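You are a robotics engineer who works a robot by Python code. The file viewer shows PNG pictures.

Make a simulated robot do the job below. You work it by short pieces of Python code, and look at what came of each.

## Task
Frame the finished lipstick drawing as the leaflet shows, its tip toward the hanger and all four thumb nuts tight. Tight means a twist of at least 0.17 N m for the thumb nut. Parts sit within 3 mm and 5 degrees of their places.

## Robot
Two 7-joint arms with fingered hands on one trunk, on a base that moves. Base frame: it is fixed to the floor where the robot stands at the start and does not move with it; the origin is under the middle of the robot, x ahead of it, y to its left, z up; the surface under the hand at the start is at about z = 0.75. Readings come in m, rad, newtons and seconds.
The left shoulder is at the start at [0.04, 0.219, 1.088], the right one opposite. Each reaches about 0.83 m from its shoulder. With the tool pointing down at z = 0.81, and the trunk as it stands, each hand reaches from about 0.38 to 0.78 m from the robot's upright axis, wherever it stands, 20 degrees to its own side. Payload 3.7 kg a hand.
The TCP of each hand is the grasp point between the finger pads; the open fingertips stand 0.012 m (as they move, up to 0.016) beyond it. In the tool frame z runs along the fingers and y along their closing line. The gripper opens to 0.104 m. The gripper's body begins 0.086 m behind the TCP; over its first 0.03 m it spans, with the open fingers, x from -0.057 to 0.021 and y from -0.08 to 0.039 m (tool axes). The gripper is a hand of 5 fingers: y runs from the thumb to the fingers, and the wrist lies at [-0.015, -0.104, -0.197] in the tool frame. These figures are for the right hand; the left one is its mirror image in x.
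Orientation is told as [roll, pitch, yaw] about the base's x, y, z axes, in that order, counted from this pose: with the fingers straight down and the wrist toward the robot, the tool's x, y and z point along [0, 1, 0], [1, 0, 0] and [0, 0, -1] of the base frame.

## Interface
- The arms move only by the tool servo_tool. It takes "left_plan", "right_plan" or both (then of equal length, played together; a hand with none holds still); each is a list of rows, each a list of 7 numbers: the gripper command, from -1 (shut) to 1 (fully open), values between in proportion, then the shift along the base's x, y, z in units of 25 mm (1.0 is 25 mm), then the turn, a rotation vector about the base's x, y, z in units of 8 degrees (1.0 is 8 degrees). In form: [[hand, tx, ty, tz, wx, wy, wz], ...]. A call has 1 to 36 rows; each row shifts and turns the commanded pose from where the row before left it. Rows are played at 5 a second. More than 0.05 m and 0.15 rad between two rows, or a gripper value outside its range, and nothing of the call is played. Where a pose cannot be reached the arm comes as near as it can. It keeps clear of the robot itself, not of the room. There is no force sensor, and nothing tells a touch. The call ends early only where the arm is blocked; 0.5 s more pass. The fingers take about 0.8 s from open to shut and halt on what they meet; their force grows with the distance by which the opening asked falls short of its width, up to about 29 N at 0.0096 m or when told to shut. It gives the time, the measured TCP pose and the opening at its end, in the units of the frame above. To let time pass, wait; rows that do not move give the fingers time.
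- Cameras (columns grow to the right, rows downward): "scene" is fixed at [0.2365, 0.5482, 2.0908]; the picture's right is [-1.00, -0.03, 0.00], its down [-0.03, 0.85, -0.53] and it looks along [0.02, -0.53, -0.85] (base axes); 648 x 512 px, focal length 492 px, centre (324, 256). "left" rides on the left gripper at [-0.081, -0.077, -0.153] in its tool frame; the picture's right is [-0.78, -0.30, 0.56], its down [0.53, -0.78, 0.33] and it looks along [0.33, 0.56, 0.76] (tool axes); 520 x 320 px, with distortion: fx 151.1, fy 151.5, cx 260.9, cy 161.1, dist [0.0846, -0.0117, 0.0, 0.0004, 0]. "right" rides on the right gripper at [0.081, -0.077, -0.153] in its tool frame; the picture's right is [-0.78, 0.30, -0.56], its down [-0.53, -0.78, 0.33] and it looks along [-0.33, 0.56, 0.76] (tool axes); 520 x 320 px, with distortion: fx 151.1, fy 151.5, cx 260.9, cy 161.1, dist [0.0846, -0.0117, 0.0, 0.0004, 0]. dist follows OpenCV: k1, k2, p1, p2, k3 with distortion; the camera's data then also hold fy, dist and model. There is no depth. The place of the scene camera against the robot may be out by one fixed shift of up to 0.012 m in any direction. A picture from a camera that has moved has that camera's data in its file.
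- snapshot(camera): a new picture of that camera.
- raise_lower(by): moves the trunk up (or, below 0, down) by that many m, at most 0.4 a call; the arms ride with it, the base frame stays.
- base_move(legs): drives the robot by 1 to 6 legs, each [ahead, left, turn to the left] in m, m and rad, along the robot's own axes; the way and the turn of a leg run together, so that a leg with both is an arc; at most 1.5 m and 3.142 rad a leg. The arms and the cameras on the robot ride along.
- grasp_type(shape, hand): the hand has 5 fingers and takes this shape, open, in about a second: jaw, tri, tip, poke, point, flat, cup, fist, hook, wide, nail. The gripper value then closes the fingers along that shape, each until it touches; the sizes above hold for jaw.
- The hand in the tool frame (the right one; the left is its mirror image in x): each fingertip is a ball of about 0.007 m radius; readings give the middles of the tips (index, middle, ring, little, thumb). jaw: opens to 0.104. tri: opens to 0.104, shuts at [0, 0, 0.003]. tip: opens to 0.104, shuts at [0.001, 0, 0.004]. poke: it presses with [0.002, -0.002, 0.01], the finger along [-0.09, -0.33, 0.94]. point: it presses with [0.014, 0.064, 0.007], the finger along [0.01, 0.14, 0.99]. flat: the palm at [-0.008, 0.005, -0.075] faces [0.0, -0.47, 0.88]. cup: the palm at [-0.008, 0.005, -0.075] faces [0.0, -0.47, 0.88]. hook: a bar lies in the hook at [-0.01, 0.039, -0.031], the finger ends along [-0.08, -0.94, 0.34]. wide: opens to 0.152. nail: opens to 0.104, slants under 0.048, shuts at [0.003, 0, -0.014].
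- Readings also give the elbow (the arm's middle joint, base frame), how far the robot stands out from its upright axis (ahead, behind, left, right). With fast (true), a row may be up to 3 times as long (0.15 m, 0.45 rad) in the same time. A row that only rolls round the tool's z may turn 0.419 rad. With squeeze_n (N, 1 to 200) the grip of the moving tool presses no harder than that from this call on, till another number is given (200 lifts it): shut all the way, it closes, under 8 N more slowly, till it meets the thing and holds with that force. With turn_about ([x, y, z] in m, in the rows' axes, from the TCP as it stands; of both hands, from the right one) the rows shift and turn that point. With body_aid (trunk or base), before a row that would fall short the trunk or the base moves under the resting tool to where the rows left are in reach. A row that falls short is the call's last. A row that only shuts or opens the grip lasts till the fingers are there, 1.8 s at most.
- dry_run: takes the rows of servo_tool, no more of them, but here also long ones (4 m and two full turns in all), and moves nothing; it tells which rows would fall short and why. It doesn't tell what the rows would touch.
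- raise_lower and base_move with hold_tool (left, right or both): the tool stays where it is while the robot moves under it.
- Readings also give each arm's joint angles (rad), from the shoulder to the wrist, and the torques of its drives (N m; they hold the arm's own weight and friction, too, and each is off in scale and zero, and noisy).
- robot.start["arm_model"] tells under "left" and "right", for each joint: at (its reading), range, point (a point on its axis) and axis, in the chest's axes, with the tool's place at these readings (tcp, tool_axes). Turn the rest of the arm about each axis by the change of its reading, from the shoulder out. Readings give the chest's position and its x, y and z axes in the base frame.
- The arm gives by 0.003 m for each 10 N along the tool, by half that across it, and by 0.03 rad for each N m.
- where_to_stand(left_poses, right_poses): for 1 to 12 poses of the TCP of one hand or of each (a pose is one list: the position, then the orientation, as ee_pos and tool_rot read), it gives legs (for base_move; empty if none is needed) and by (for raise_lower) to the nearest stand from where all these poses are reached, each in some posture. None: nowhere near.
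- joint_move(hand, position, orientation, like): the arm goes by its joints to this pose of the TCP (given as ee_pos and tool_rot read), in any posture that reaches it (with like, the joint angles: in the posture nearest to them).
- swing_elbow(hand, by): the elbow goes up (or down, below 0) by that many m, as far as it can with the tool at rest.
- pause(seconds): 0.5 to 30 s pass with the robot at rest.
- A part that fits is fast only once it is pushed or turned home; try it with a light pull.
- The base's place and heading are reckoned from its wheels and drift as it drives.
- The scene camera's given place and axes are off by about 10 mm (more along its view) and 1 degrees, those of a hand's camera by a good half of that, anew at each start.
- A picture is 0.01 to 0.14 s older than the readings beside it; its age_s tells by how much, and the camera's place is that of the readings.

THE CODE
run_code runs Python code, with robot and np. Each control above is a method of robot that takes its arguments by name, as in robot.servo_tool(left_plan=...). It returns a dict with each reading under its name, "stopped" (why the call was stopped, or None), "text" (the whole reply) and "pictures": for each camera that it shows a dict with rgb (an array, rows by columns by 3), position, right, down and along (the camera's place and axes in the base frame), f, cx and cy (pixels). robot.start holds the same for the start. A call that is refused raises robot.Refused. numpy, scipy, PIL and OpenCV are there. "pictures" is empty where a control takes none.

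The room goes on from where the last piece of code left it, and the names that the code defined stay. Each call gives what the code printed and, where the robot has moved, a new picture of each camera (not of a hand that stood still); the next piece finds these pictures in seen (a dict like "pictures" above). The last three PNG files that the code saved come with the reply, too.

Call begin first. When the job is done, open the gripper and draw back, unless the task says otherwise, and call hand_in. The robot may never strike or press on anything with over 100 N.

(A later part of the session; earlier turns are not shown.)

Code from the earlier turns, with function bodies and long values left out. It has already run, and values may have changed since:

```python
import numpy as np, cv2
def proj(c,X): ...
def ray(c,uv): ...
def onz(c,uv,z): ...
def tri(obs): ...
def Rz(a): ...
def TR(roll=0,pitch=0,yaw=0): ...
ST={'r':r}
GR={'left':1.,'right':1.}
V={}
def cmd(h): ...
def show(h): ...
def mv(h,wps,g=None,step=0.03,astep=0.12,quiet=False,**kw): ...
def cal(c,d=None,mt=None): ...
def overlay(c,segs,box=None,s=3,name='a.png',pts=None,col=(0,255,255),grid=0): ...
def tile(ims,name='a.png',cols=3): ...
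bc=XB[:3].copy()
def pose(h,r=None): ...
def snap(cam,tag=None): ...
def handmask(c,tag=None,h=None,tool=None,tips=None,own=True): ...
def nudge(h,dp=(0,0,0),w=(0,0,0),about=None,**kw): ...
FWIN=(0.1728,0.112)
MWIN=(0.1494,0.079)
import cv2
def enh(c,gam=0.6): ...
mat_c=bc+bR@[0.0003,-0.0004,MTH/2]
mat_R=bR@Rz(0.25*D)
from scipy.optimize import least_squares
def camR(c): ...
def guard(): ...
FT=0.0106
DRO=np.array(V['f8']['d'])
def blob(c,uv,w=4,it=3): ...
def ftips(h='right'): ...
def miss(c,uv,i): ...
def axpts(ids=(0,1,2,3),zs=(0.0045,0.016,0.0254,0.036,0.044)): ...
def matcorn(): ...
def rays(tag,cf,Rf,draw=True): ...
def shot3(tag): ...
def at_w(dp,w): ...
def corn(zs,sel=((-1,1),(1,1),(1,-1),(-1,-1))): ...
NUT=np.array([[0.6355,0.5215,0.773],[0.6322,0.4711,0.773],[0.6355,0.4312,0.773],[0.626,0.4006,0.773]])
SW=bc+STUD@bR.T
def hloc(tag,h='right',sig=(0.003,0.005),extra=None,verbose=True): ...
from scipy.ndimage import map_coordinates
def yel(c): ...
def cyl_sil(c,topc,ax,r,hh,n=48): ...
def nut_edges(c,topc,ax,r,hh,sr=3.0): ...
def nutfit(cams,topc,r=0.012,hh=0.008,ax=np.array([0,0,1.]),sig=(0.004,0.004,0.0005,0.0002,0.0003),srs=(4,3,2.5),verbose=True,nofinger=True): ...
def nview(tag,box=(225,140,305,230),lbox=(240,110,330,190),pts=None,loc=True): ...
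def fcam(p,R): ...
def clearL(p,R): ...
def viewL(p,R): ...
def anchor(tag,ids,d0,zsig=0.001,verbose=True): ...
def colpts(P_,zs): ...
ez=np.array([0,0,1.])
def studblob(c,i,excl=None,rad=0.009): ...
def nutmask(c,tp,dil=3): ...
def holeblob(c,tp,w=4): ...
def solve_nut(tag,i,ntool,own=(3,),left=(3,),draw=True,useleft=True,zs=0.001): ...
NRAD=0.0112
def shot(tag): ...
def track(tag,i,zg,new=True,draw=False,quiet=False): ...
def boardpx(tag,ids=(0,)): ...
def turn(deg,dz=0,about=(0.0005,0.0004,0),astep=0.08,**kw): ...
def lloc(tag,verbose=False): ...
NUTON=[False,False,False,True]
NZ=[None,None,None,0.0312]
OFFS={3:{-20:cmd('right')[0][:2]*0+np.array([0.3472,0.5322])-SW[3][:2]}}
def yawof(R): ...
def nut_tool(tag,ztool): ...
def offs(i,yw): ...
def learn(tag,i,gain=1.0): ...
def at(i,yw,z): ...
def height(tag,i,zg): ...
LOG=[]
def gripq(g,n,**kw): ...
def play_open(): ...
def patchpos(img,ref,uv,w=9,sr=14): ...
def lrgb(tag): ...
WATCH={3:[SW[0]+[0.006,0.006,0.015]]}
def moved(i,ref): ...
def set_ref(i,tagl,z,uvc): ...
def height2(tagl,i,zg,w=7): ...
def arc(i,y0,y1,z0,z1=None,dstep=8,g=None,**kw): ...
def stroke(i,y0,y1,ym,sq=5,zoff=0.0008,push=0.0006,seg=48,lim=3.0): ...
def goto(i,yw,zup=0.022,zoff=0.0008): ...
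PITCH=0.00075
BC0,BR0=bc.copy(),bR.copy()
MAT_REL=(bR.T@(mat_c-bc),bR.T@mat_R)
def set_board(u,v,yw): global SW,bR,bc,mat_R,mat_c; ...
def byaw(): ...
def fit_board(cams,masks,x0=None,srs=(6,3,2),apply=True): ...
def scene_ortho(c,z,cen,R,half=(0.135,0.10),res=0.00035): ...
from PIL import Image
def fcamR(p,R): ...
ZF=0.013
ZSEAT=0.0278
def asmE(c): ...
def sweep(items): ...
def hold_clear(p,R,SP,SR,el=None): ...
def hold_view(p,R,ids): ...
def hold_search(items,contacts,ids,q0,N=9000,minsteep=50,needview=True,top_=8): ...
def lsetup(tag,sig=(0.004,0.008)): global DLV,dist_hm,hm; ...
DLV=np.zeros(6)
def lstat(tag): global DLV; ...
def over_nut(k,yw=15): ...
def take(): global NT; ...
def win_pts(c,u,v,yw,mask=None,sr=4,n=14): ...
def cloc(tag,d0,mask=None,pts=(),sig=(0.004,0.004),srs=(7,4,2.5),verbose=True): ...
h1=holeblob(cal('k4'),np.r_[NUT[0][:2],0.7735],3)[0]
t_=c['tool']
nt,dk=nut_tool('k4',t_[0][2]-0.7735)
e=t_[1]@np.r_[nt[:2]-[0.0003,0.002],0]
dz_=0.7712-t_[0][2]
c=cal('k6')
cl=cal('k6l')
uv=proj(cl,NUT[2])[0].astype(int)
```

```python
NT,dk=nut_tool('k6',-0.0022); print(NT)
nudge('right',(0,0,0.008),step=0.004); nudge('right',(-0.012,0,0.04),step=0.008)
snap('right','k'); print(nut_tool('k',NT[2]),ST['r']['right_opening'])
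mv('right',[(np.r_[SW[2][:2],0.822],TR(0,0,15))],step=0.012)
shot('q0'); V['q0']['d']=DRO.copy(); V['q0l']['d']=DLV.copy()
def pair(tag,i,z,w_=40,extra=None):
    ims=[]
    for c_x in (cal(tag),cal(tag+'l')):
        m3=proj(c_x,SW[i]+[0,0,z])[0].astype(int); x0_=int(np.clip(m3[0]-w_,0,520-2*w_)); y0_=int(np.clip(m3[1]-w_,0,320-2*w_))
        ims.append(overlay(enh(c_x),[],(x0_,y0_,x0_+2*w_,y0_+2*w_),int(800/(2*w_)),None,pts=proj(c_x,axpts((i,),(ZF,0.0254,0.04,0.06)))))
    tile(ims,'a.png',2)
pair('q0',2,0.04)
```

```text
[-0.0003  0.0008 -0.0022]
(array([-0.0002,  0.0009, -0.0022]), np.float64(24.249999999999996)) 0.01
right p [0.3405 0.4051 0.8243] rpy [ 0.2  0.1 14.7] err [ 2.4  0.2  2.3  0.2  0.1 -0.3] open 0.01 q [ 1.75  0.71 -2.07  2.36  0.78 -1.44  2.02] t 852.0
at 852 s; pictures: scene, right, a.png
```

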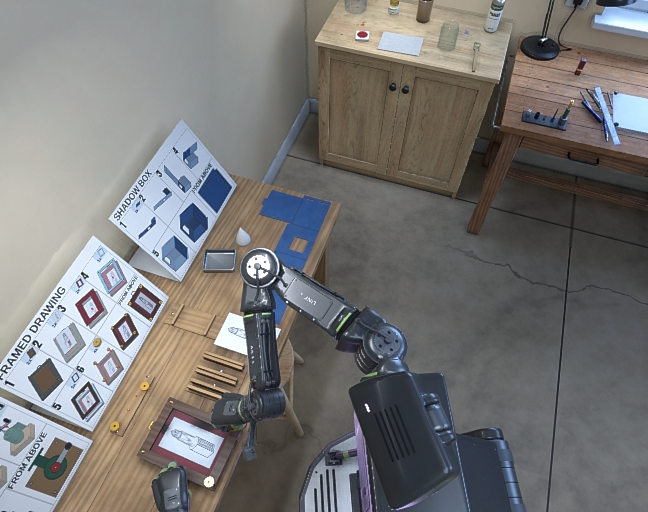

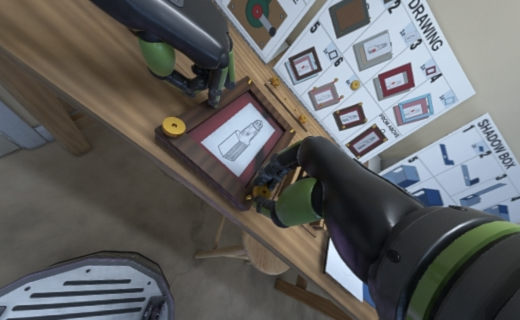

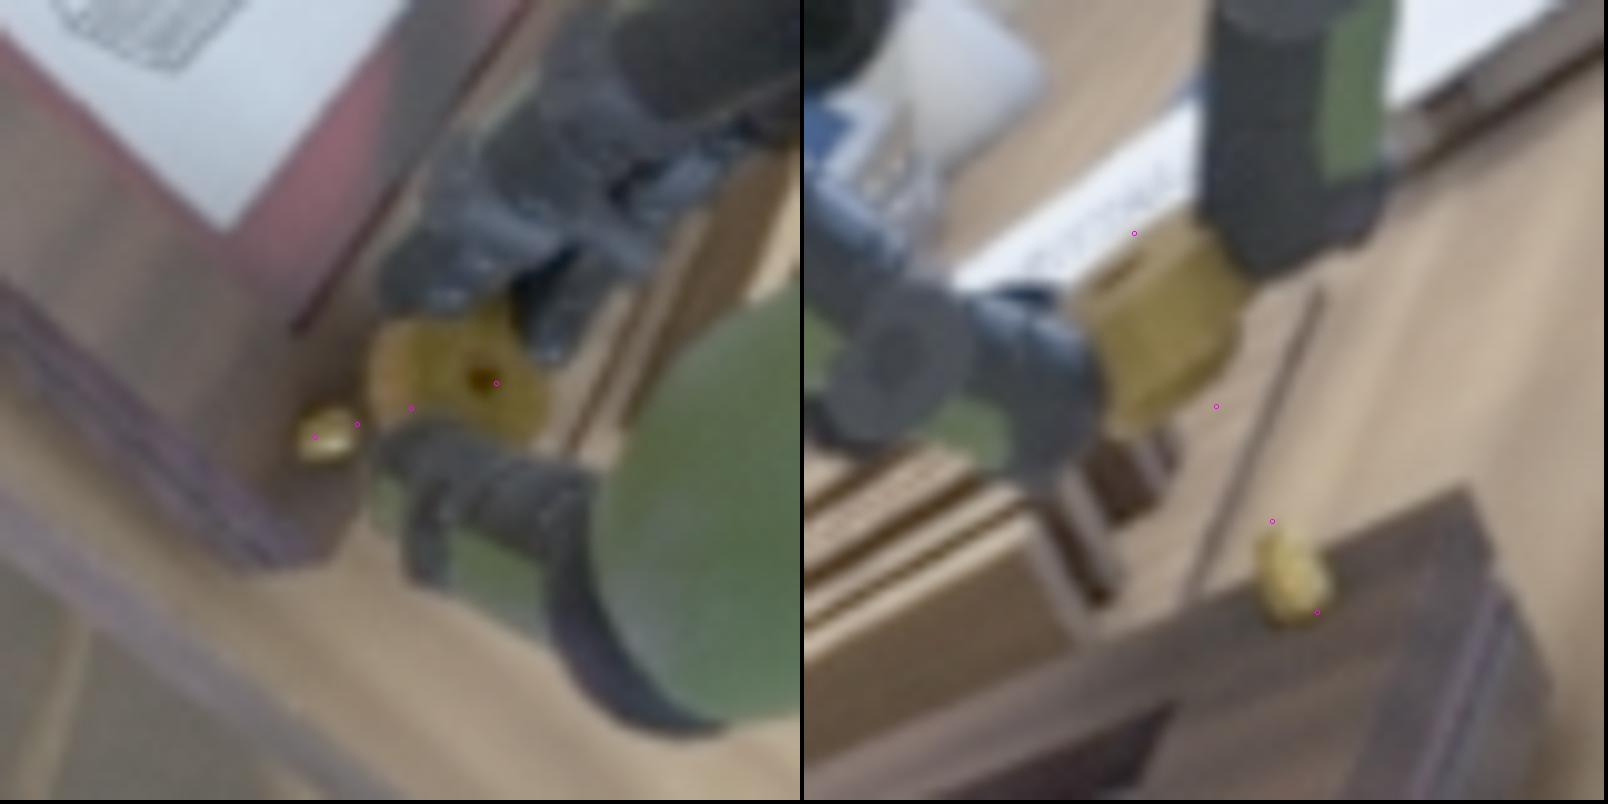

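```python
def rings(P_,ax=ez):
    e1=np.cross(ax,[0,1,0.]); e1/=np.linalg.norm(e1); e2=np.cross(ax,e1); a=np.linspace(0,2*np.pi,40); ring=np.outer(np.cos(a),e1)+np.outer(np.sin(a),e2)
    return [P_+NRAD*ring,P_-0.0095*ax+NRAD*ring,P_-0.0147*ax+0.0057*ring,P_+0.0025*ring]
def draw(c,box,sc,lines=(),pts=(),gam=None):
    x0_,y0_,x1_,y1_=box; im=cv2.resize(np.ascontiguousarray(np.asarray(enh(c)['rgb'])[y0_:y1_,x0_:x1_]),None,fx=sc,fy=sc,interpolation=cv2.INTER_CUBIC)
    f=lambda uv:np.round((np.atleast_2d(uv)-[x0_,y0_]+0.5)*sc-0.5).astype(np.int32)
    for L_ in lines: cv2.polylines(im,[f(proj(c,L_))],False,(0,255,255),1,cv2.LINE_AA)
    for uv in pts: cv2.circle(im,tuple(int(t) for t in f(uv)[0]),3,(255,0,255),1)
    return im
def boxat(c,P_,w_):
    m3=proj(c,P_)[0].astype(int); x0_=int(np.clip(m3[0]-w_,0,520-2*w_)); y0_=int(np.clip(m3[1]-w_,0,320-2*w_)); return (x0_,y0_,x0_+2*w_,y0_+2*w_)
def lmask(tag):
    t_=cal(tag)['tool']; cl=cal(tag+'l'); m=handmask(cl,tag,'right',t_)|handmask(cl,tag+'l')
    for k in range(4): m=m|nutmask(cl,SW[k]+[0,0,ZSEAT+0.001],5)*NUTON[k]
    return m
def rmask(tag):
    c=cal(tag); tl=cal(tag+'l')['tool']; m=handmask(c,tag)|handmask(c,tag+'l','left',tl)
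    for k in range(4):
        if NUTON[k] and ((SW[k]-c['position'])@camR(c))[2]>0.05: m=m|nutmask(c,SW[k]+[0,0,ZSEAT+0.001],5)
    return m
ZB=0.0185
def place_view(tag,i,new=True,stud_own=True,stud_left=True,w_=(30,30)):
    global DLV
    if new: shot(tag)
    V[tag]['d']=DRO.copy(); V[tag+'l']['d']=DLV.copy()
    c=cloc(tag,DRO,mask=rmask(tag),sig=(0.003,0.003),verbose=False); cl=cloc(tag+'l',DLV,mask=lmask(tag),sig=(0.001,0.002),verbose=False)
    t_=c['tool']; nt,dk=nut_tool2(tag,NT[2]); P_=t_[0]+t_[1]@nt; out=[]
    for c_x,use in ((c,stud_own),(cl,stud_left)):
        uv=studblob(c_x,i,nutmask(c_x,P_,3)) if use else None
        out.append(None if uv is None else (uv,miss(c_x,uv,i)))
    print('  ',tag,'nut-stud',np.round((P_-SW[i])*1000,1),'in tool',np.round(nt*1000,1),'dk',round(dk),'own d',np.round((V[tag]['d']-DRO)*1000,1)[:3],'stud miss',[o and (o[1][0].tolist(),float(o[1][1]),round(o[1][2]+FT*1000,1)) for o in out])
    ax_=[np.array([SW[i]+[0,0,ZF],SW[i]+[0,0,0.0254]])]
    Image.fromarray(np.hstack([draw(c_x,boxat(c_x,(P_+SW[i]+[0,0,0.012])/2,ww),780//(2*ww) if 780%(2*ww)==0 else 13,rings(P_)+ax_,[o[0]] if o else []) for c_x,o,ww in ((c,out[0],w_[0]),(cl,out[1],w_[1]))])).save('a.png')
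    return P_,out
def nut_tool2(tag,ztool):
    c=cal(tag); t_=c['tool']; g_=t_[0]+t_[1]@[0.0,0.0008,ztool]; ho,dk=holeblob(c,g_,3)
    d=np.ravel(ray(c,np.array([ho]))); o=c['position']; zz=t_[1][:,2]; s_=((g_-o)@zz)/(d@zz); return t_[1].T@(o+s_*d-t_[0]),dk
P_,o_=place_view('q0',2,new=False)
```

```text
q0 nut-stud [-1.6  1.1 62.2] in tool [-0.4  0.4 -2.2] dk 17 own d [-1.1 -0.1  3.2] stud miss [([-0.56, -0.83], -0.13, np.float64(17.7)), ([-0.91, -0.42], 0.18, np.float64(20.8))]
at 852 s; pictures: a.png
```

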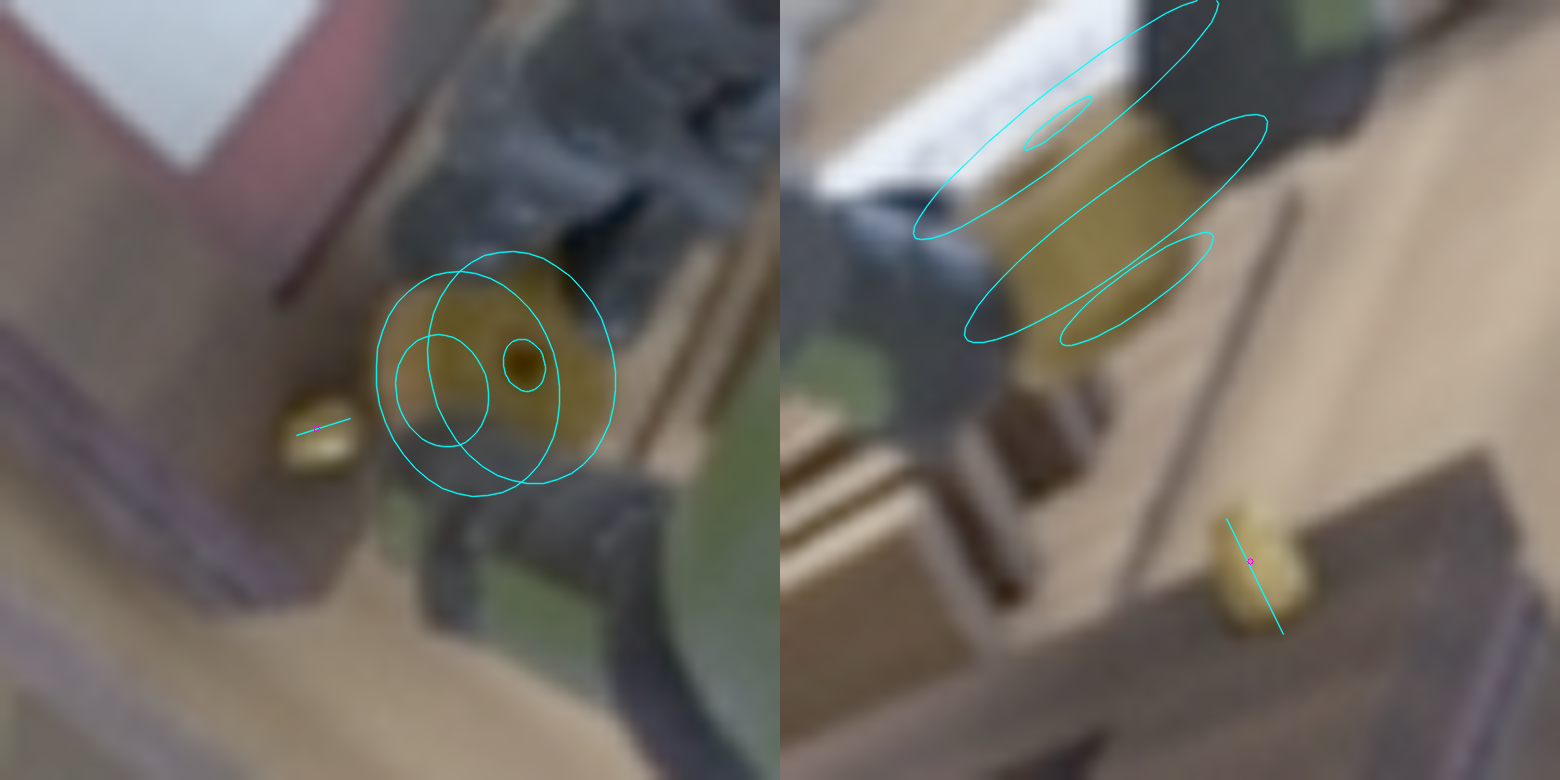

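```python
NT=np.array([0,0,0.0015]); P_,o_=place_view('q0',2,new=False)
c=cal('q0'); cl=cal('q0l'); ho,_d=holeblob(c,P_,3); hl,dk=blob(cl,proj(cl,P_)[0],3,it=5); X_,r_=tri([(c,ho),(cl,hl)]); print(np.round((X_-SW[2])*1000,1),r_,dk,c['tool'][1].T@(X_-c['tool'][0]))
```

```text
q0 nut-stud [ 0.6 -0.4 58.5] in tool [-2.5  2.2  1.5] dk 17 own d [-1.1 -0.1  3.2] stud miss [([-0.56, -0.83], -0.12, np.float64(17.8)), ([-0.91, -0.42], 0.18, np.float64(20.8))]
[ 1.2 -0.  59.2] [array([ 0.3, -0.6]), array([ 0.9, -0.3])] 27.875000000000004 [-0.0023  0.0028  0.0008]
at 852 s; pictures: a.png
```

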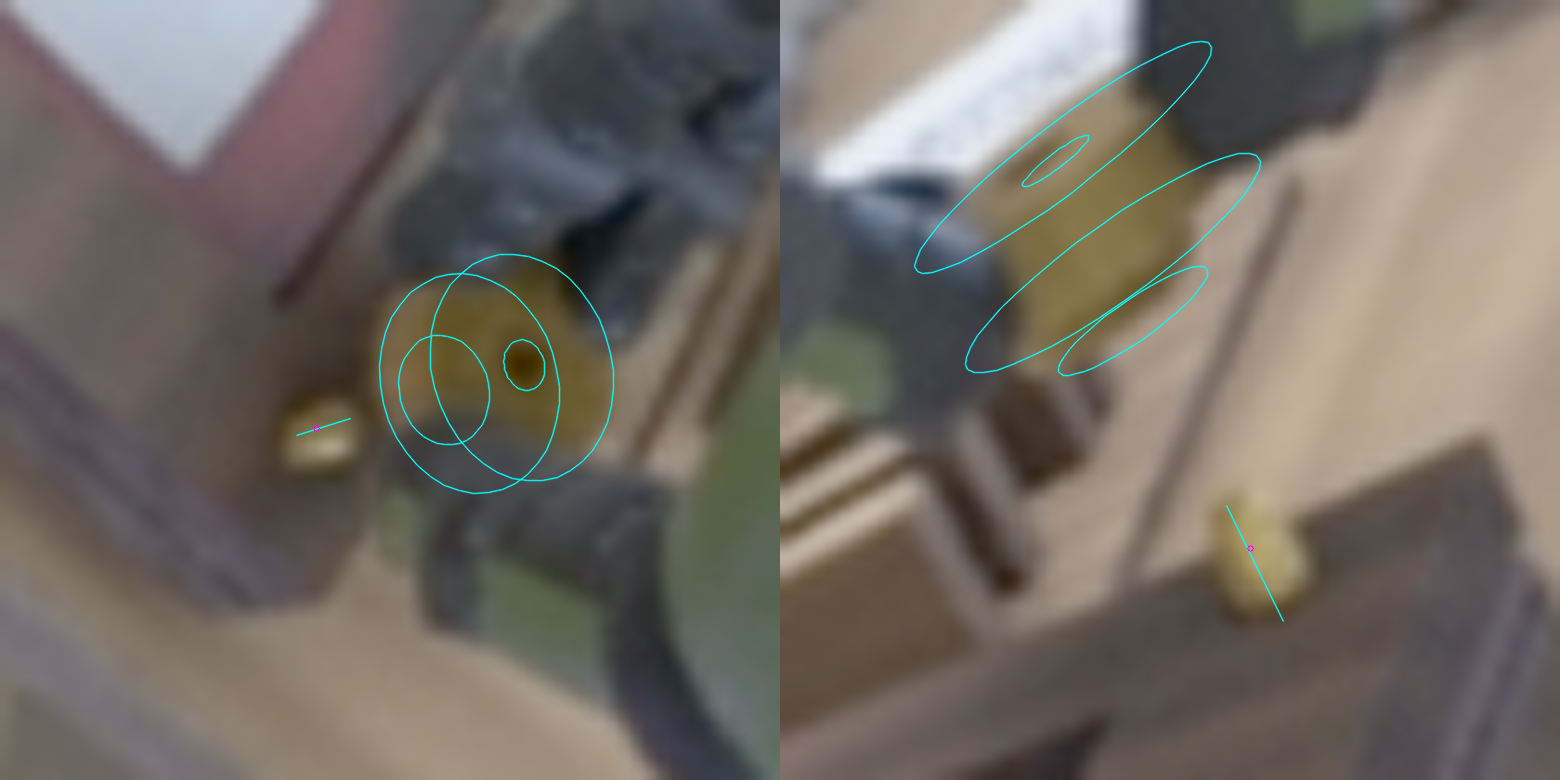

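```python
def place2(tag,i,new=True,**kw):
    global NT
    P_,o_=place_view(tag,i,new=new,**kw); c=cal(tag); cl=cal(tag+'l'); ho,_d=holeblob(c,P_,3); hl,dk=blob(cl,proj(cl,P_)[0],3,it=5); X_,r_=tri([(c,ho),(cl,hl)])
    nt=c['tool'][1].T@(X_-c['tool'][0]); print('   triangulated',np.round((X_-SW[i])*1000,1),np.round(r_,1).tolist(),'dk',round(dk),'in tool',np.round(nt*1000,1),'left side miss',miss(cl,hl,i)[1],'own',miss(c,ho,i)[1],'own px',np.round(ho,1))
    return X_,P_
NT=np.array([0,0,0.0008])
nudge('right',(-0.001,0,-0.015),step=0.003); X_,P_=place2('q1',2,stud_own=False); show('right')
```

```text
q1 nut-stud [-3.  -0.2 44.7] in tool [-2.2  1.9  0.8] dk 20 own d [-1.9 -0.2  3.3] stud miss [None, ([-0.91, -0.42], 0.51, np.float64(20.3))]
   triangulated [-2.4 -0.  44.9] [[0.2, -0.5], [0.7, -0.2]] dk 31 in tool [-2.2  2.5  0.6] left side miss 1.57 own 1.81 own px [263.9 191.6]
right p [0.3365 0.4053 0.8101] rpy [ 0.2  0.2 14.9] err [-0.7  0.4  3.1  0.1  0.2 -0.1] open 0.01 q [ 1.71  0.7  -2.08  2.35  0.73 -1.44  2.04] t 853.6
at 854 s; pictures: scene, right, a.png
```

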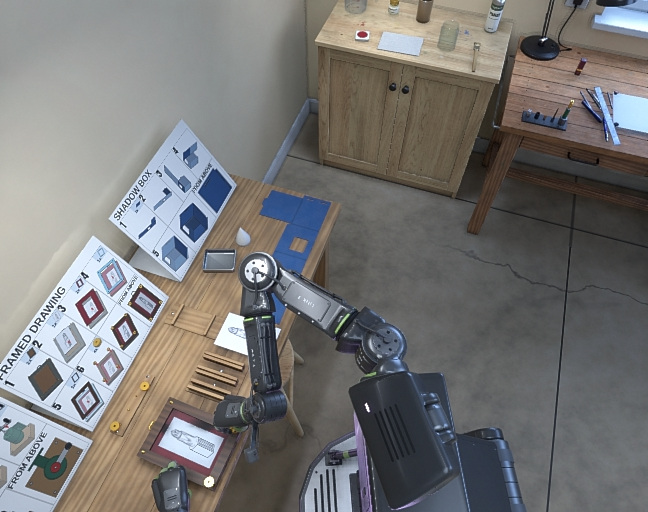

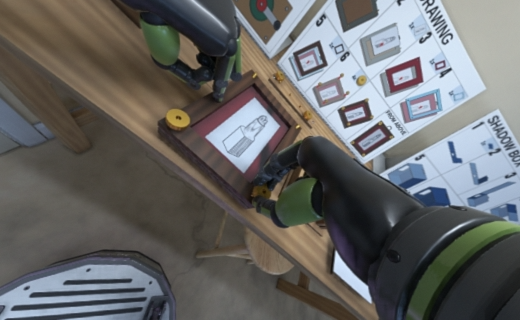

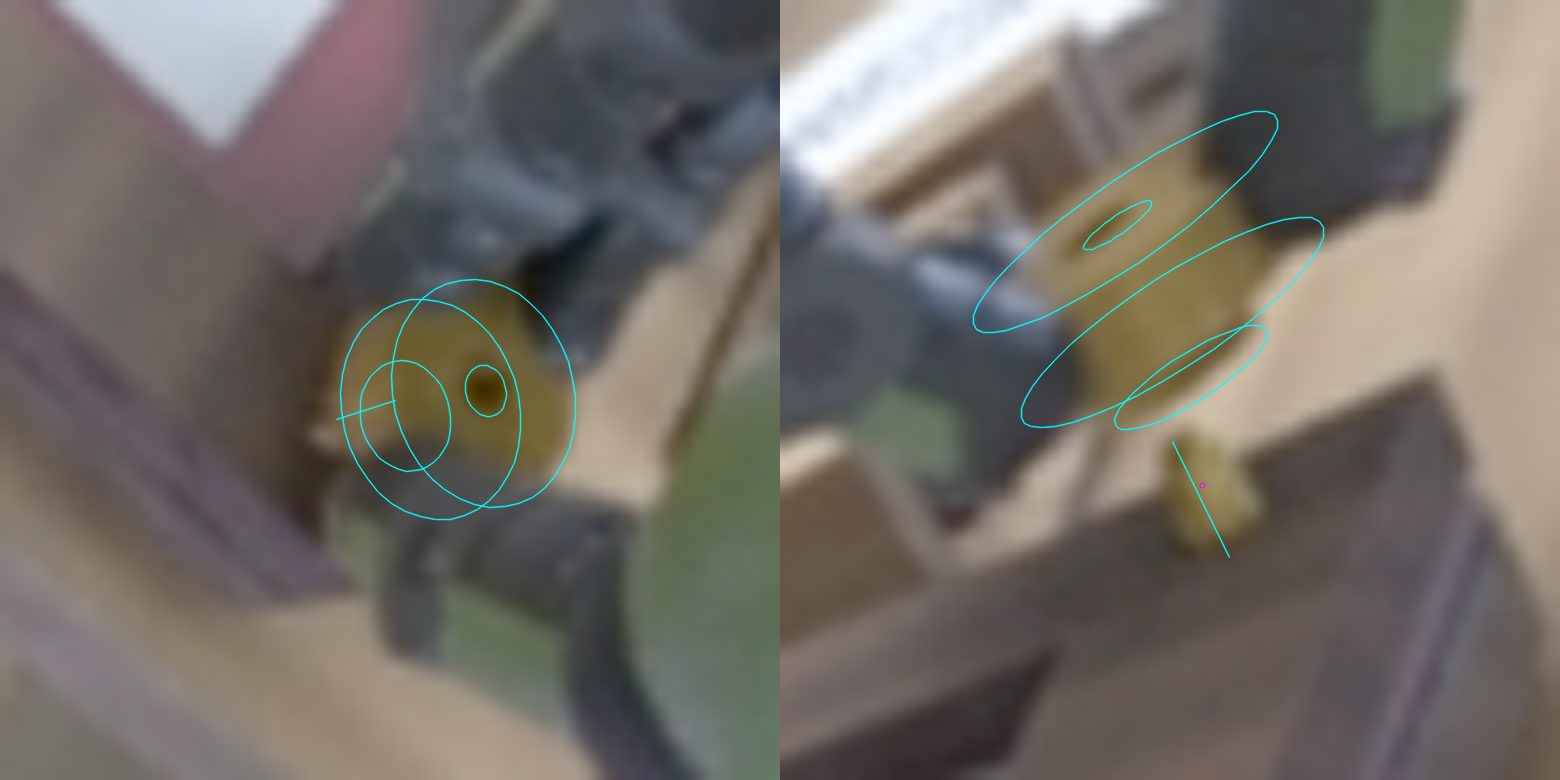

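```python
nudge('right',(0.001,0.0012,-0.002),step=0.001); X_,P_=place2('q2',2,stud_own=False); show('right')
```

```text
q2 nut-stud [-1.4  1.9 41.5] in tool [-2.1  1.9  0.8] dk 20 own d [-2.1  0.6  3. ] stud miss [None, ([-0.91, -0.42], 0.51, np.float64(20.0))]
   triangulated [-0.9  2.1 41.8] [[0.2, -0.4], [0.6, -0.1]] dk 34 in tool [-2.1  2.4  0.6] left side miss -0.63 own -0.82 own px [263.8 191.5]
right p [0.3391 0.4066 0.8063] rpy [ 0.2  0.2 14.9] err [ 1.   0.5  1.3  0.1  0.2 -0.1] open 0.01 q [ 1.7   0.69 -2.09  2.34  0.72 -1.44  2.04] t 854.7
at 855 s; pictures: scene, right, a.png
```

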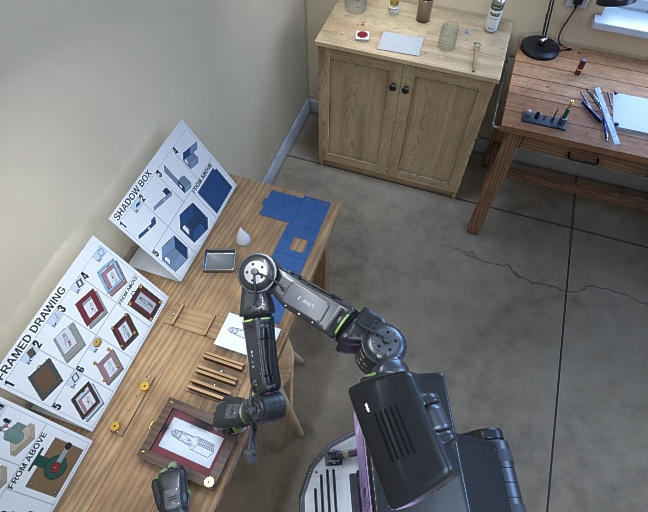

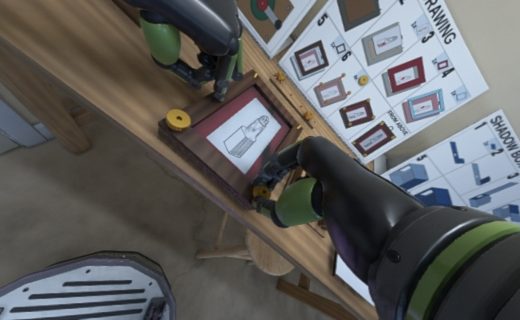

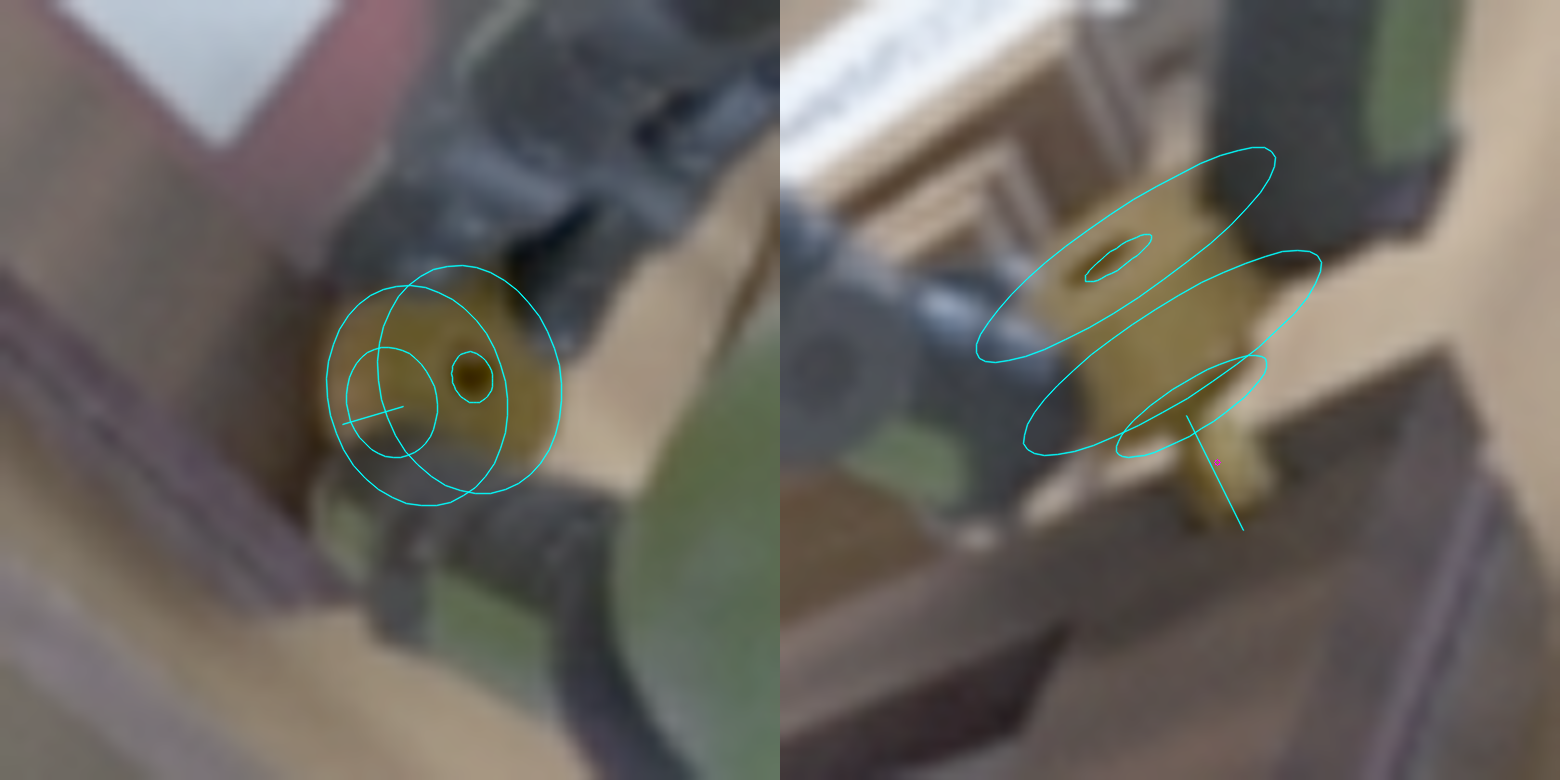

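```python
nudge('right',(-0.0003,-0.0006,-0.0035),step=0.001); X_,P_=place2('q3',2,stud_own=False,stud_left=False); print(np.round(ST['r']['right_joint torques'],1))
nudge('right',(0,0,-0.004),step=0.001); X_,P_=place2('q4',2,stud_own=False,stud_left=False); show('right'); print(np.round(ST['r']['right_joint torques'],1))
```

```text
q3 nut-stud [-1.2  0.4 37.5] in tool [-2.3  2.2  0.8] dk 24 own d [-2.3  0.4  1.9] stud miss [None, None]
   triangulated [-1.1  0.7 38.2] [[0.2, -0.3], [0.5, -0.1]] dk 33 in tool [-2.   2.4  0.1] left side miss 0.27 own 0.35 own px [264.1 191.4]
[11.8 -0.1  4.5  1.4 -0.8 -0.4  0.1]
   q4 nut-stud [-1.7  0.1 35.8] in tool [-2.4  2.3  0.8] dk 19 own d [-1.9 -0.4  4.1] stud miss [None, None]
   triangulated [-1.6  0.4 36.4] [[0.2, -0.3], [0.4, -0.1]] dk 31 in tool [-2.2  2.5  0.2] left side miss 0.95 own 0.88 own px [264.1 191.3]
right p [0.3376 0.4058 0.8001] rpy [ 0.1  0.3 14.9] err [-0.2  0.3  2.6  0.   0.4 -0.1] open 0.0103 q [ 1.69  0.7  -2.09  2.34  0.7  -1.44  2.04] t 857.0
[12.  -0.7  4.3  0.7 -0.7 -0.2  0. ]
at 857 s; pictures: scene, right, a.png
```

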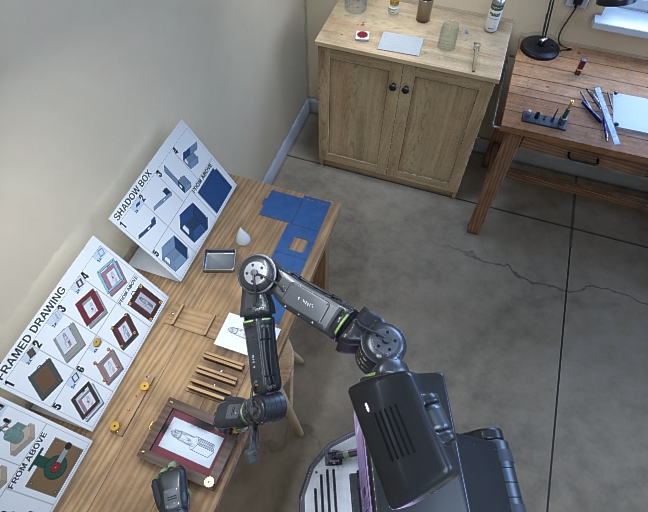

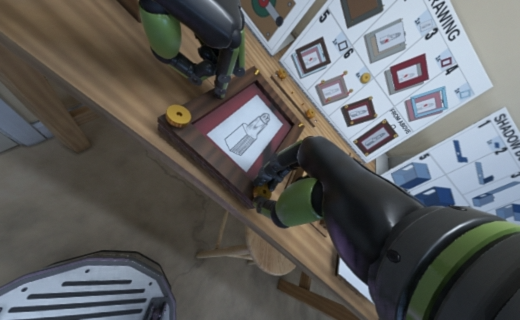

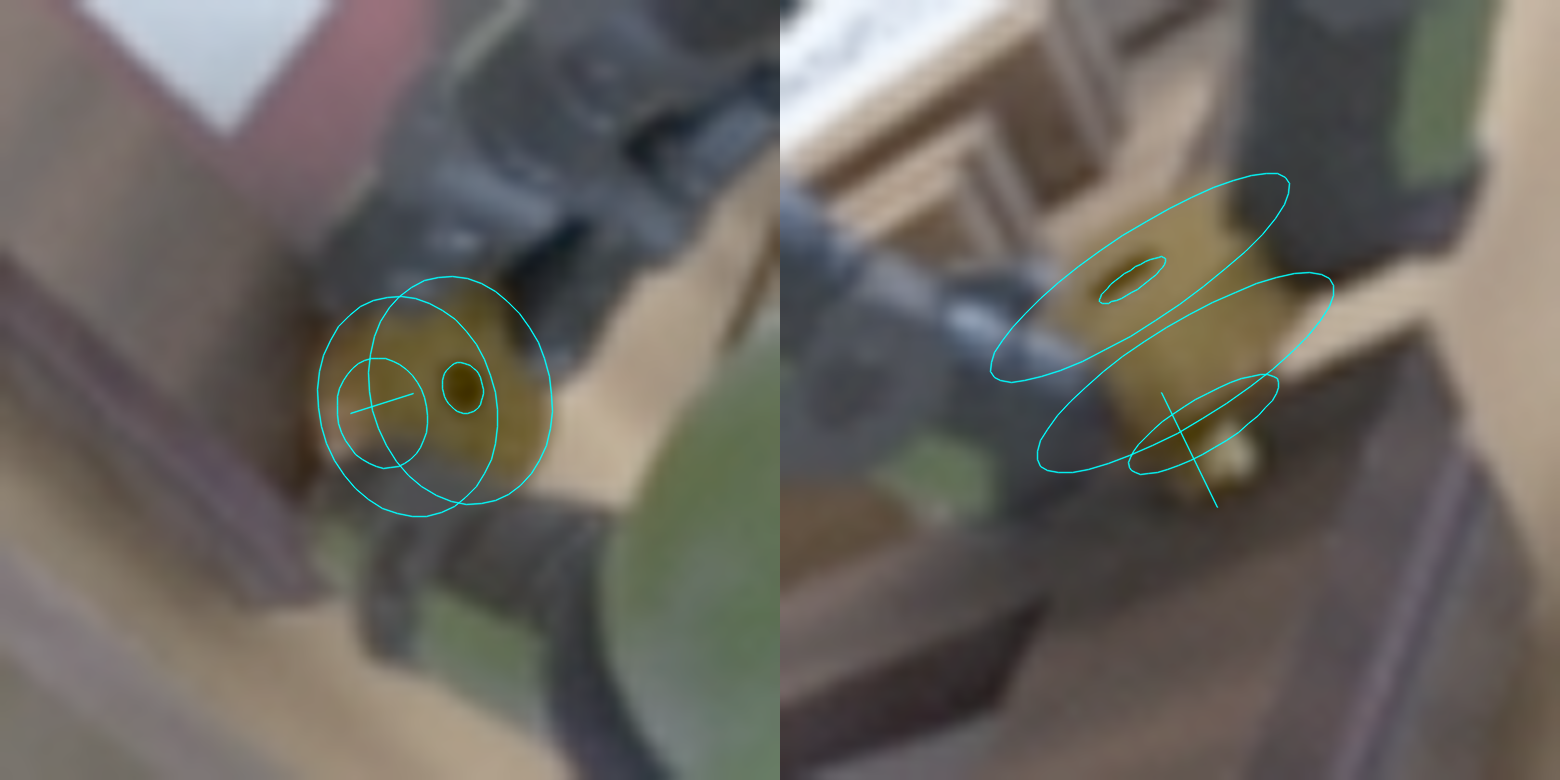

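```python
for k,(du,dz) in enumerate(((0.0007,-0.0025),(0,-0.002))):
    nudge('right',(du,0,dz),step=0.001); X_,P_=place2('q5_%d'%k,2,stud_own=False,stud_left=False); print(np.round(ST['r']['right_joint torques'],1)); show('right')
```

```text
q5_0 nut-stud [-1.3 -0.1 32.7] in tool [-2.4  2.   0.8] dk 19 own d [-1.8  0.1  3. ] stud miss [None, None]
   triangulated [-1.5  0.2 33.2] [[0.1, -0.1], [0.2, -0.0]] dk 35 in tool [-2.1  1.9  0.2] left side miss 1.1 own 0.82 own px [264.  191.6]
[12.1 -0.2  5.4  1.  -0.9 -0.3 -0. ]
right p [0.338  0.4047 0.7985] rpy [ 0.1  0.3 14.9] err [-0.5 -0.8  3.5  0.   0.4 -0.1] open 0.0104 q [ 1.68  0.7  -2.1   2.33  0.69 -1.44  2.04] t 858.1
   q5_1 nut-stud [-0.9 -0.2 32.1] in tool [-2.5  2.1  0.8] dk 21 own d [-2.5 -0.4  4.1] stud miss [None, None]
   triangulated [-1.1  0.2 33. ] [[0.1, -0.2], [0.4, -0.1]] dk 33 in tool [-2.1  2.  -0.1] left side miss 0.62 own 0.73 own px [264.1 191.5]
[11.1  0.   3.4  0.5 -0.5  0.1 -0. ]
right p [0.3399 0.4055 0.7971] rpy [ 0.2  0.1 14.8] err [ 1.3  0.   4.1  0.2  0.1 -0.2] open 0.0088 q [ 1.68  0.7  -2.1   2.33  0.68 -1.44  2.04] t 859.0
at 859 s; pictures: scene, right, a.png
```

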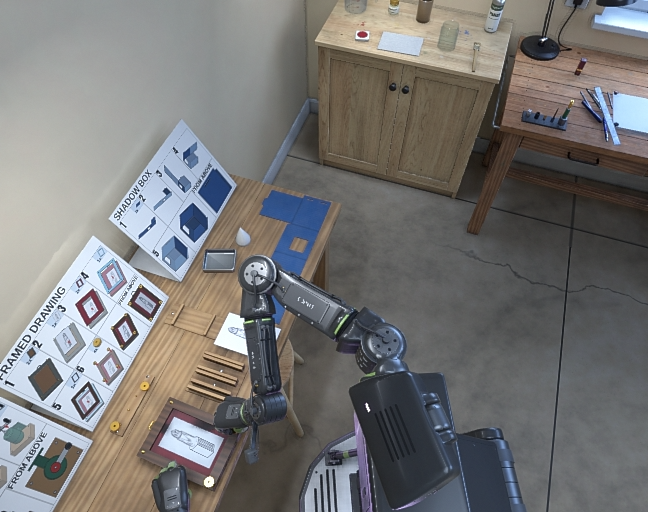

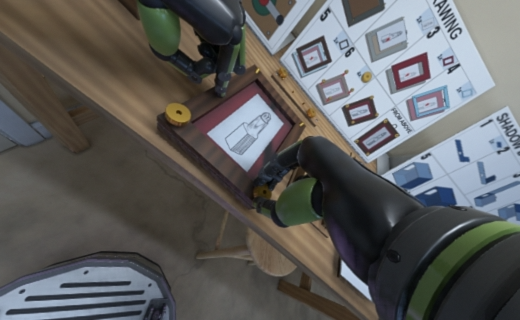

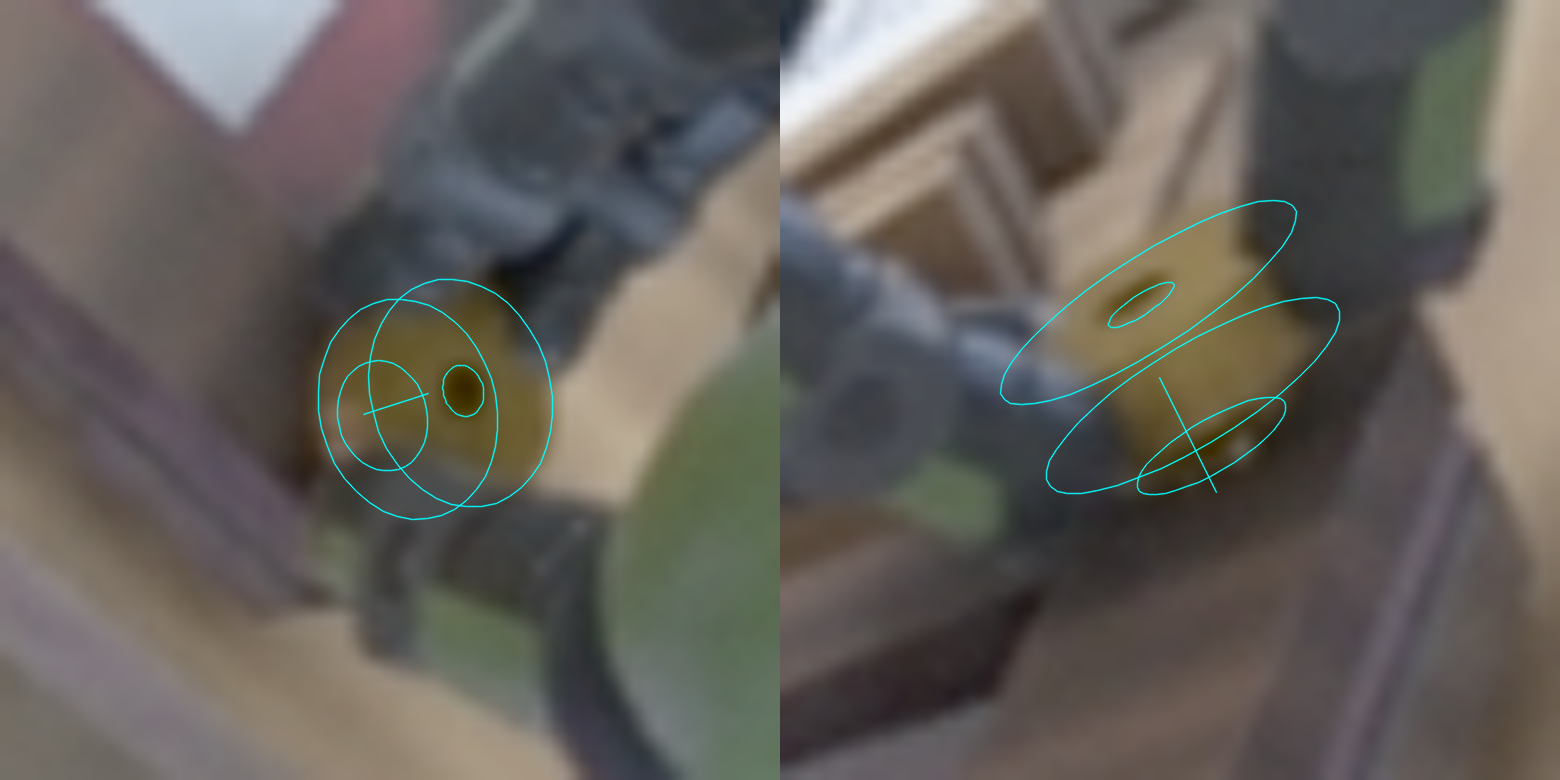

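```python
turn(-30,dz=0.0005,about=(0,0.0008,0),astep=0.07); show('right')
NUTON[2]=True; NZ[2]=0.0316; p,R=cmd('right'); o0=p[:2]-SW[2][:2]; OFFS[2]={-15:o0.copy(),15:o0.copy(),120:o0.copy()}
nudge('right',(0,0,0.002),step=0.001); play_open()
ZERR={}; NREF=np.array([0.0,0.0009]); ZT=-0.002
def cen_err(tag):
    nt,dk=nut_tool(tag,ZT); R=cmd('right')[1]; return (R@np.r_[nt[:2]-NREF,0])[:2],dk
def lheight(tag,i,zg):
    V[tag]['d']=DRO.copy(); V[tag+'l']['d']=DLV.copy(); cl=cloc(tag+'l',DLV,mask=lmask(tag),sig=(0.001,0.002),srs=(4,2.5),verbose=False)
    hl,dk=blob(cl,proj(cl,SW[i]+[0,0,zg])[0],4,it=3); hl,dk=blob(cl,hl,3,it=4); n,m_,z_=miss(cl,hl,i); return z_+FT*1000,m_,dk,hl
def errs():
    p,R=pose('right'); pc,Rc=cmd('right'); Q=R@Rc.T; return (p-pc)*1000,np.degrees(np.array([Q[2,1]-Q[1,2],Q[0,2]-Q[2,0],Q[1,0]-Q[0,1]])/2)
def centre(i,yw,zc,tol=0.0012,tries=3):
    for k in range(tries):
        snap('right','c'); e,dk=cen_err('c')
        assert dk>7 and np.linalg.norm(e)<0.008,('lost the nut',e,dk)
        if np.linalg.norm(e)<tol: OFFS[i][yw]=OFFS[i][yw]+0.3*e; break
        OFFS[i][yw]=OFFS[i][yw]+0.7*e; mv('right',[at(i,yw,zc)],step=0.002,quiet=True)
    return np.round(e*1000,1)
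def stroke(i,y0,y1,ym,sq=6,deep=0.0012,push=0.0003,seg=70,lbias=1.3):
    k=len(LOG); tag='s%d'%k; yc=int(round(yawof(cmd('right')[1]))); zc=NZ[i]-deep-ZERR.get(i,0.002)
    if GR['right']<-0.9: play_open()
    if yc!=ym: arc(i,yc,ym,zc)
    shot(tag); z_,m_,dk,hl=lheight(tag,i,NZ[i]+lbias/1000); e1,_d=cen_err(tag); ez1=errs()[0][2]
    if np.linalg.norm(e1)<0.006: OFFS[i][ym]=OFFS[i][ym]+0.3*e1
    if ym!=y0: arc(i,ym,y0,zc)
    e0=centre(i,y0,zc); ez0=errs()[0][2]; ZERR[i]=0.6*ZERR.get(i,0.002)+0.4*(ez0+ez1)/2000
    gripq(-1,2,squeeze_n=sq); op=[ST['r']['right_opening']]; ys=np.linspace(y0,y1,int(np.ceil(abs(y1-y0)/seg))+1); ok=op[0]>0.007; er=[]
    for a_,b_ in zip(ys[:-1],ys[1:]):
        if not ok: break
        arc(i,a_,b_,zc-push); op.append(ST['r']['right_opening']); ep,ew=errs(); er.append((round(ep[2],1),round(ew[2],1)))
        d_,q_=moved(i,tag+'l')
        if d_>3 or q_<0.6 or ST['r']['stopped'] or op[-1]<0.006 or ep[2]>7: ok=False; print('   stop',d_,q_,ST['r']['stopped'])
    NZ[i]=max(NZ[i]-PITCH*abs(y1-y0)/360,ZSEAT)
    play_open(); snap('right','c'); e2,_d=cen_err('c')
    if ok and np.linalg.norm(e2)<0.006: OFFS[i][y1]=OFFS[i][y1]+0.4*e2
    LOG.append((i,z_,hl)); print(tag,'z %.2f side %.1f dk %d'%(z_,m_,dk),np.round(hl,2),'NZ %.1f'%(NZ[i]*1000),'e',e0,np.round(e1*1000,1),np.round(e2*1000,1),'ez %.1f %.1f'%(ez0,ez1),'open',np.round(np.array(op)*1000,1),'dz,dyaw',[tuple(map(float,t)) for t in er],'t',round(ST['r']['time_s']))
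    return ok
WATCH[2]=[SW[3]+[0,0,0.028]]; WATCH[1]=WATCH[2]; PITCH=0.001
for k in range(4):
    if not stroke(2,120,-15,15): break
shot('q6'); V['q6']['d']=DRO.copy(); V['q6l']['d']=DLV.copy(); pair('q6',2,0.02,30)
```

```text
right p [0.3402 0.4059 0.7973] rpy [  0.1  -0.1 -14.9] err [ 1.7 -0.   3.8  0.1 -0.1  0.1] open 0.0106 q [ 1.57  0.53 -1.97  2.2   0.92 -1.76  2.47] t 861.1
s15 z 33.10 side 0.9 dk 39 [350.08  82.14] NZ 31.2 e [-0.4 -0.2] [ 0.3 -2.4] [-0.4 -0.3] ez 3.7 3.5 open [16.7 13.4 15.1] dz,dyaw [(4.3, -0.2), (4.0, 0.1)] t 876
s16 z 32.70 side 1.1 dk 43 [350.27  82.34] NZ 30.9 e [-1.2  0.1] [-0.5 -0.7] [ 0.4 -1.4] ez 2.9 4.0 open [14.1 16.3 14.6] dz,dyaw [(3.9, -0.4), (3.2, -0.2)] t 889
s17 z 32.50 side 0.8 dk 40 [350.47  82.52] NZ 30.5 e [-0.5 -0.7] [ 0.  -0.9] [-0.6 -1.5] ez 1.8 3.7 open [15.6 15.5 14. ] dz,dyaw [(2.2, -0.1), (2.4, -0.1)] t 901
s18 z 32.20 side 0.7 dk 40 [350.08  82.97] NZ 30.1 e [-0.8 -0.2] [-1.4 -0.6] [-1.3 -0.2] ez 2.2 3.5 open [16.8 16.2 16.3] dz,dyaw [(2.1, -0.1), (2.6, -0.3)] t 914
at 914 s; pictures: scene, right, a.png
```

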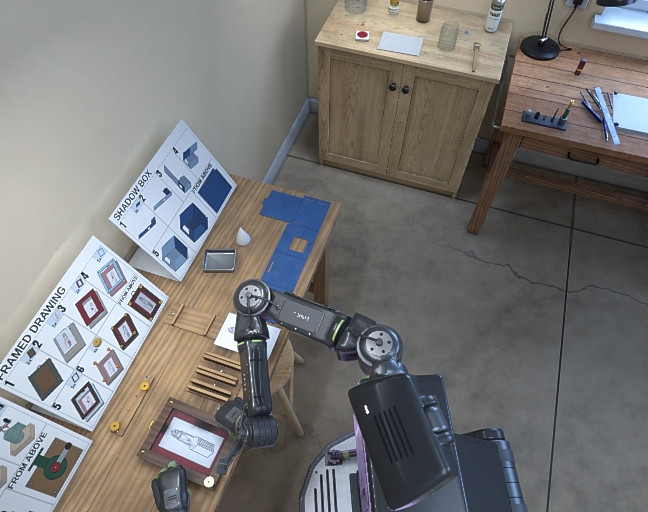

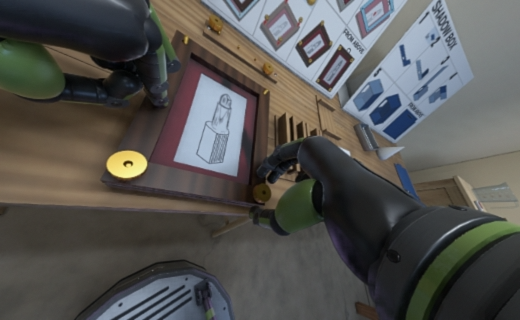

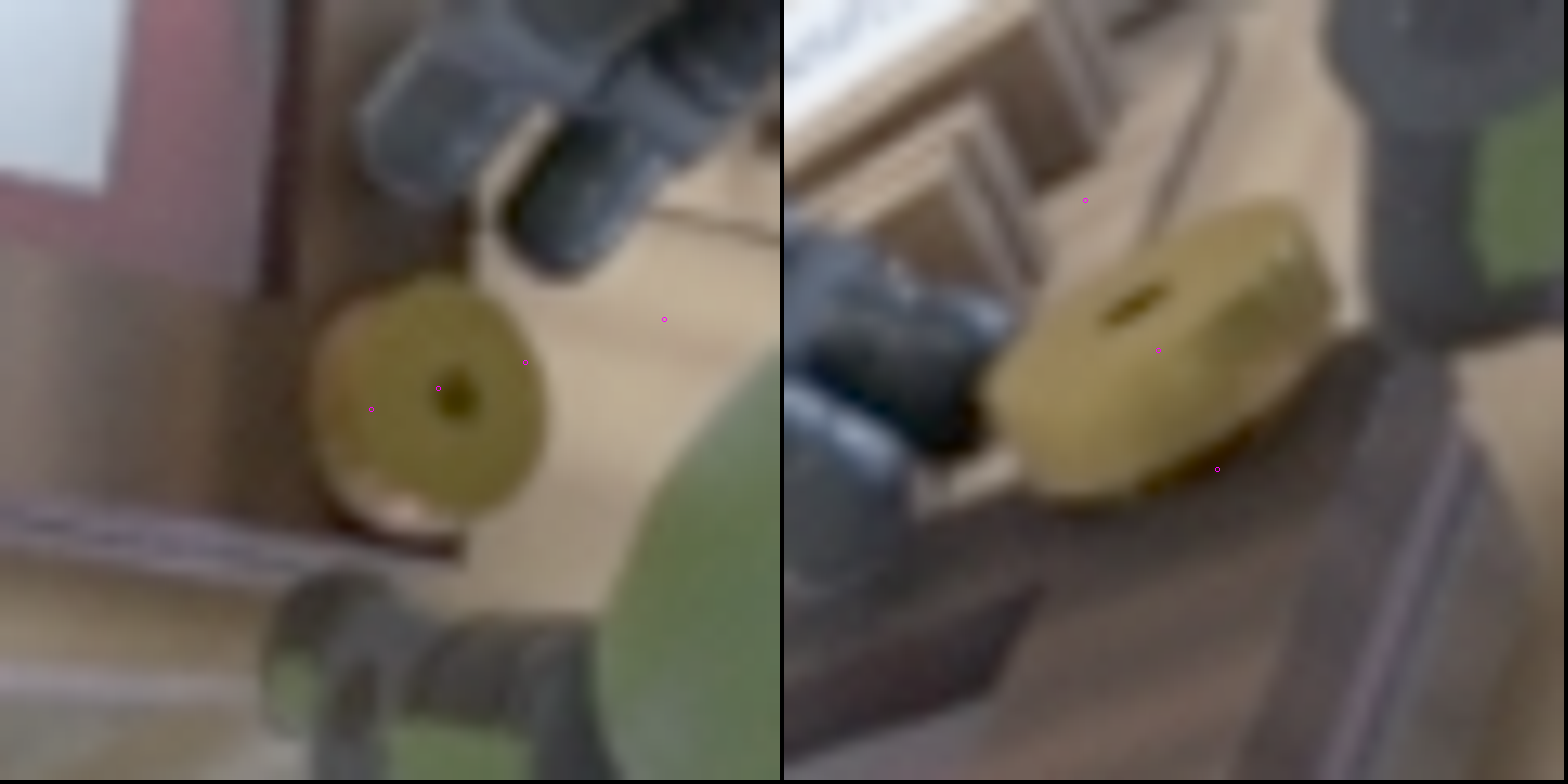

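```python
PITCH=0.0008; NZ[2]=0.0306
for k in range(6):
    if not stroke(2,120,-15,15): break
shot('q7'); V['q7']['d']=DRO.copy(); V['q7l']['d']=DLV.copy(); pair('q7',2,0.02,30)
```

```text
s19 z 31.90 side 0.8 dk 37 [350.49  83.04] NZ 30.3 e [0.6 0.3] [-1.1 -0.7] [-0.4 -0.5] ez 2.7 3.3 open [20.  15.8 15.5] dz,dyaw [(2.5, -0.3), (3.3, 0.0)] t 926
s20 z 31.60 side 0.8 dk 44 [350.63  83.35] NZ 30.0 e [ 0.6 -0.3] [ 0.2 -0.7] [ 0.3 -2.6] ez 0.9 2.1 open [16.8 16.  17.3] dz,dyaw [(3.5, 0.0), (3.0, -0.4)] t 939
s21 z 31.40 side 0.9 dk 40 [350.38  83.4 ] NZ 29.7 e [ 0.2 -0.9] [-0.4 -1.6] [-0.3 -2.1] ez 2.8 2.8 open [14.9 15.2 14.6] dz,dyaw [(2.9, -0.3), (3.2, -0.3)] t 952
s22 z 31.10 side 0.8 dk 38 [350.49  83.8 ] NZ 29.4 e [ 0.4 -0.5] [ 0.4 -1.5] [ 1.  -1.5] ez 2.2 1.5 open [14.2 13.4 13.6] dz,dyaw [(3.3, -0.1), (3.5, -0.3)] t 964
s23 z 30.80 side 0.7 dk 37 [350.2   84.01] NZ 29.1 e [ 0.5 -0.2] [ 0.1 -1.7] [-0.1 -1.7] ez 1.4 2.6 open [18.  16.8 16.7] dz,dyaw [(2.9, -0.1), (2.6, -0.1)] t 976
   stop 0.9056704193653249 0.9930345 None
s24 z 30.60 side 0.5 dk 42 [350.27  84.26] NZ 28.8 e [-0.3 -0.2] [-0.9 -1.5] [-0.3  0.8] ez 3.1 2.4 open [19.  17.1 12.3] dz,dyaw [(2.1, -0.1), (10.7, -0.2)] t 989
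at 989 s; pictures: scene, a.png
```

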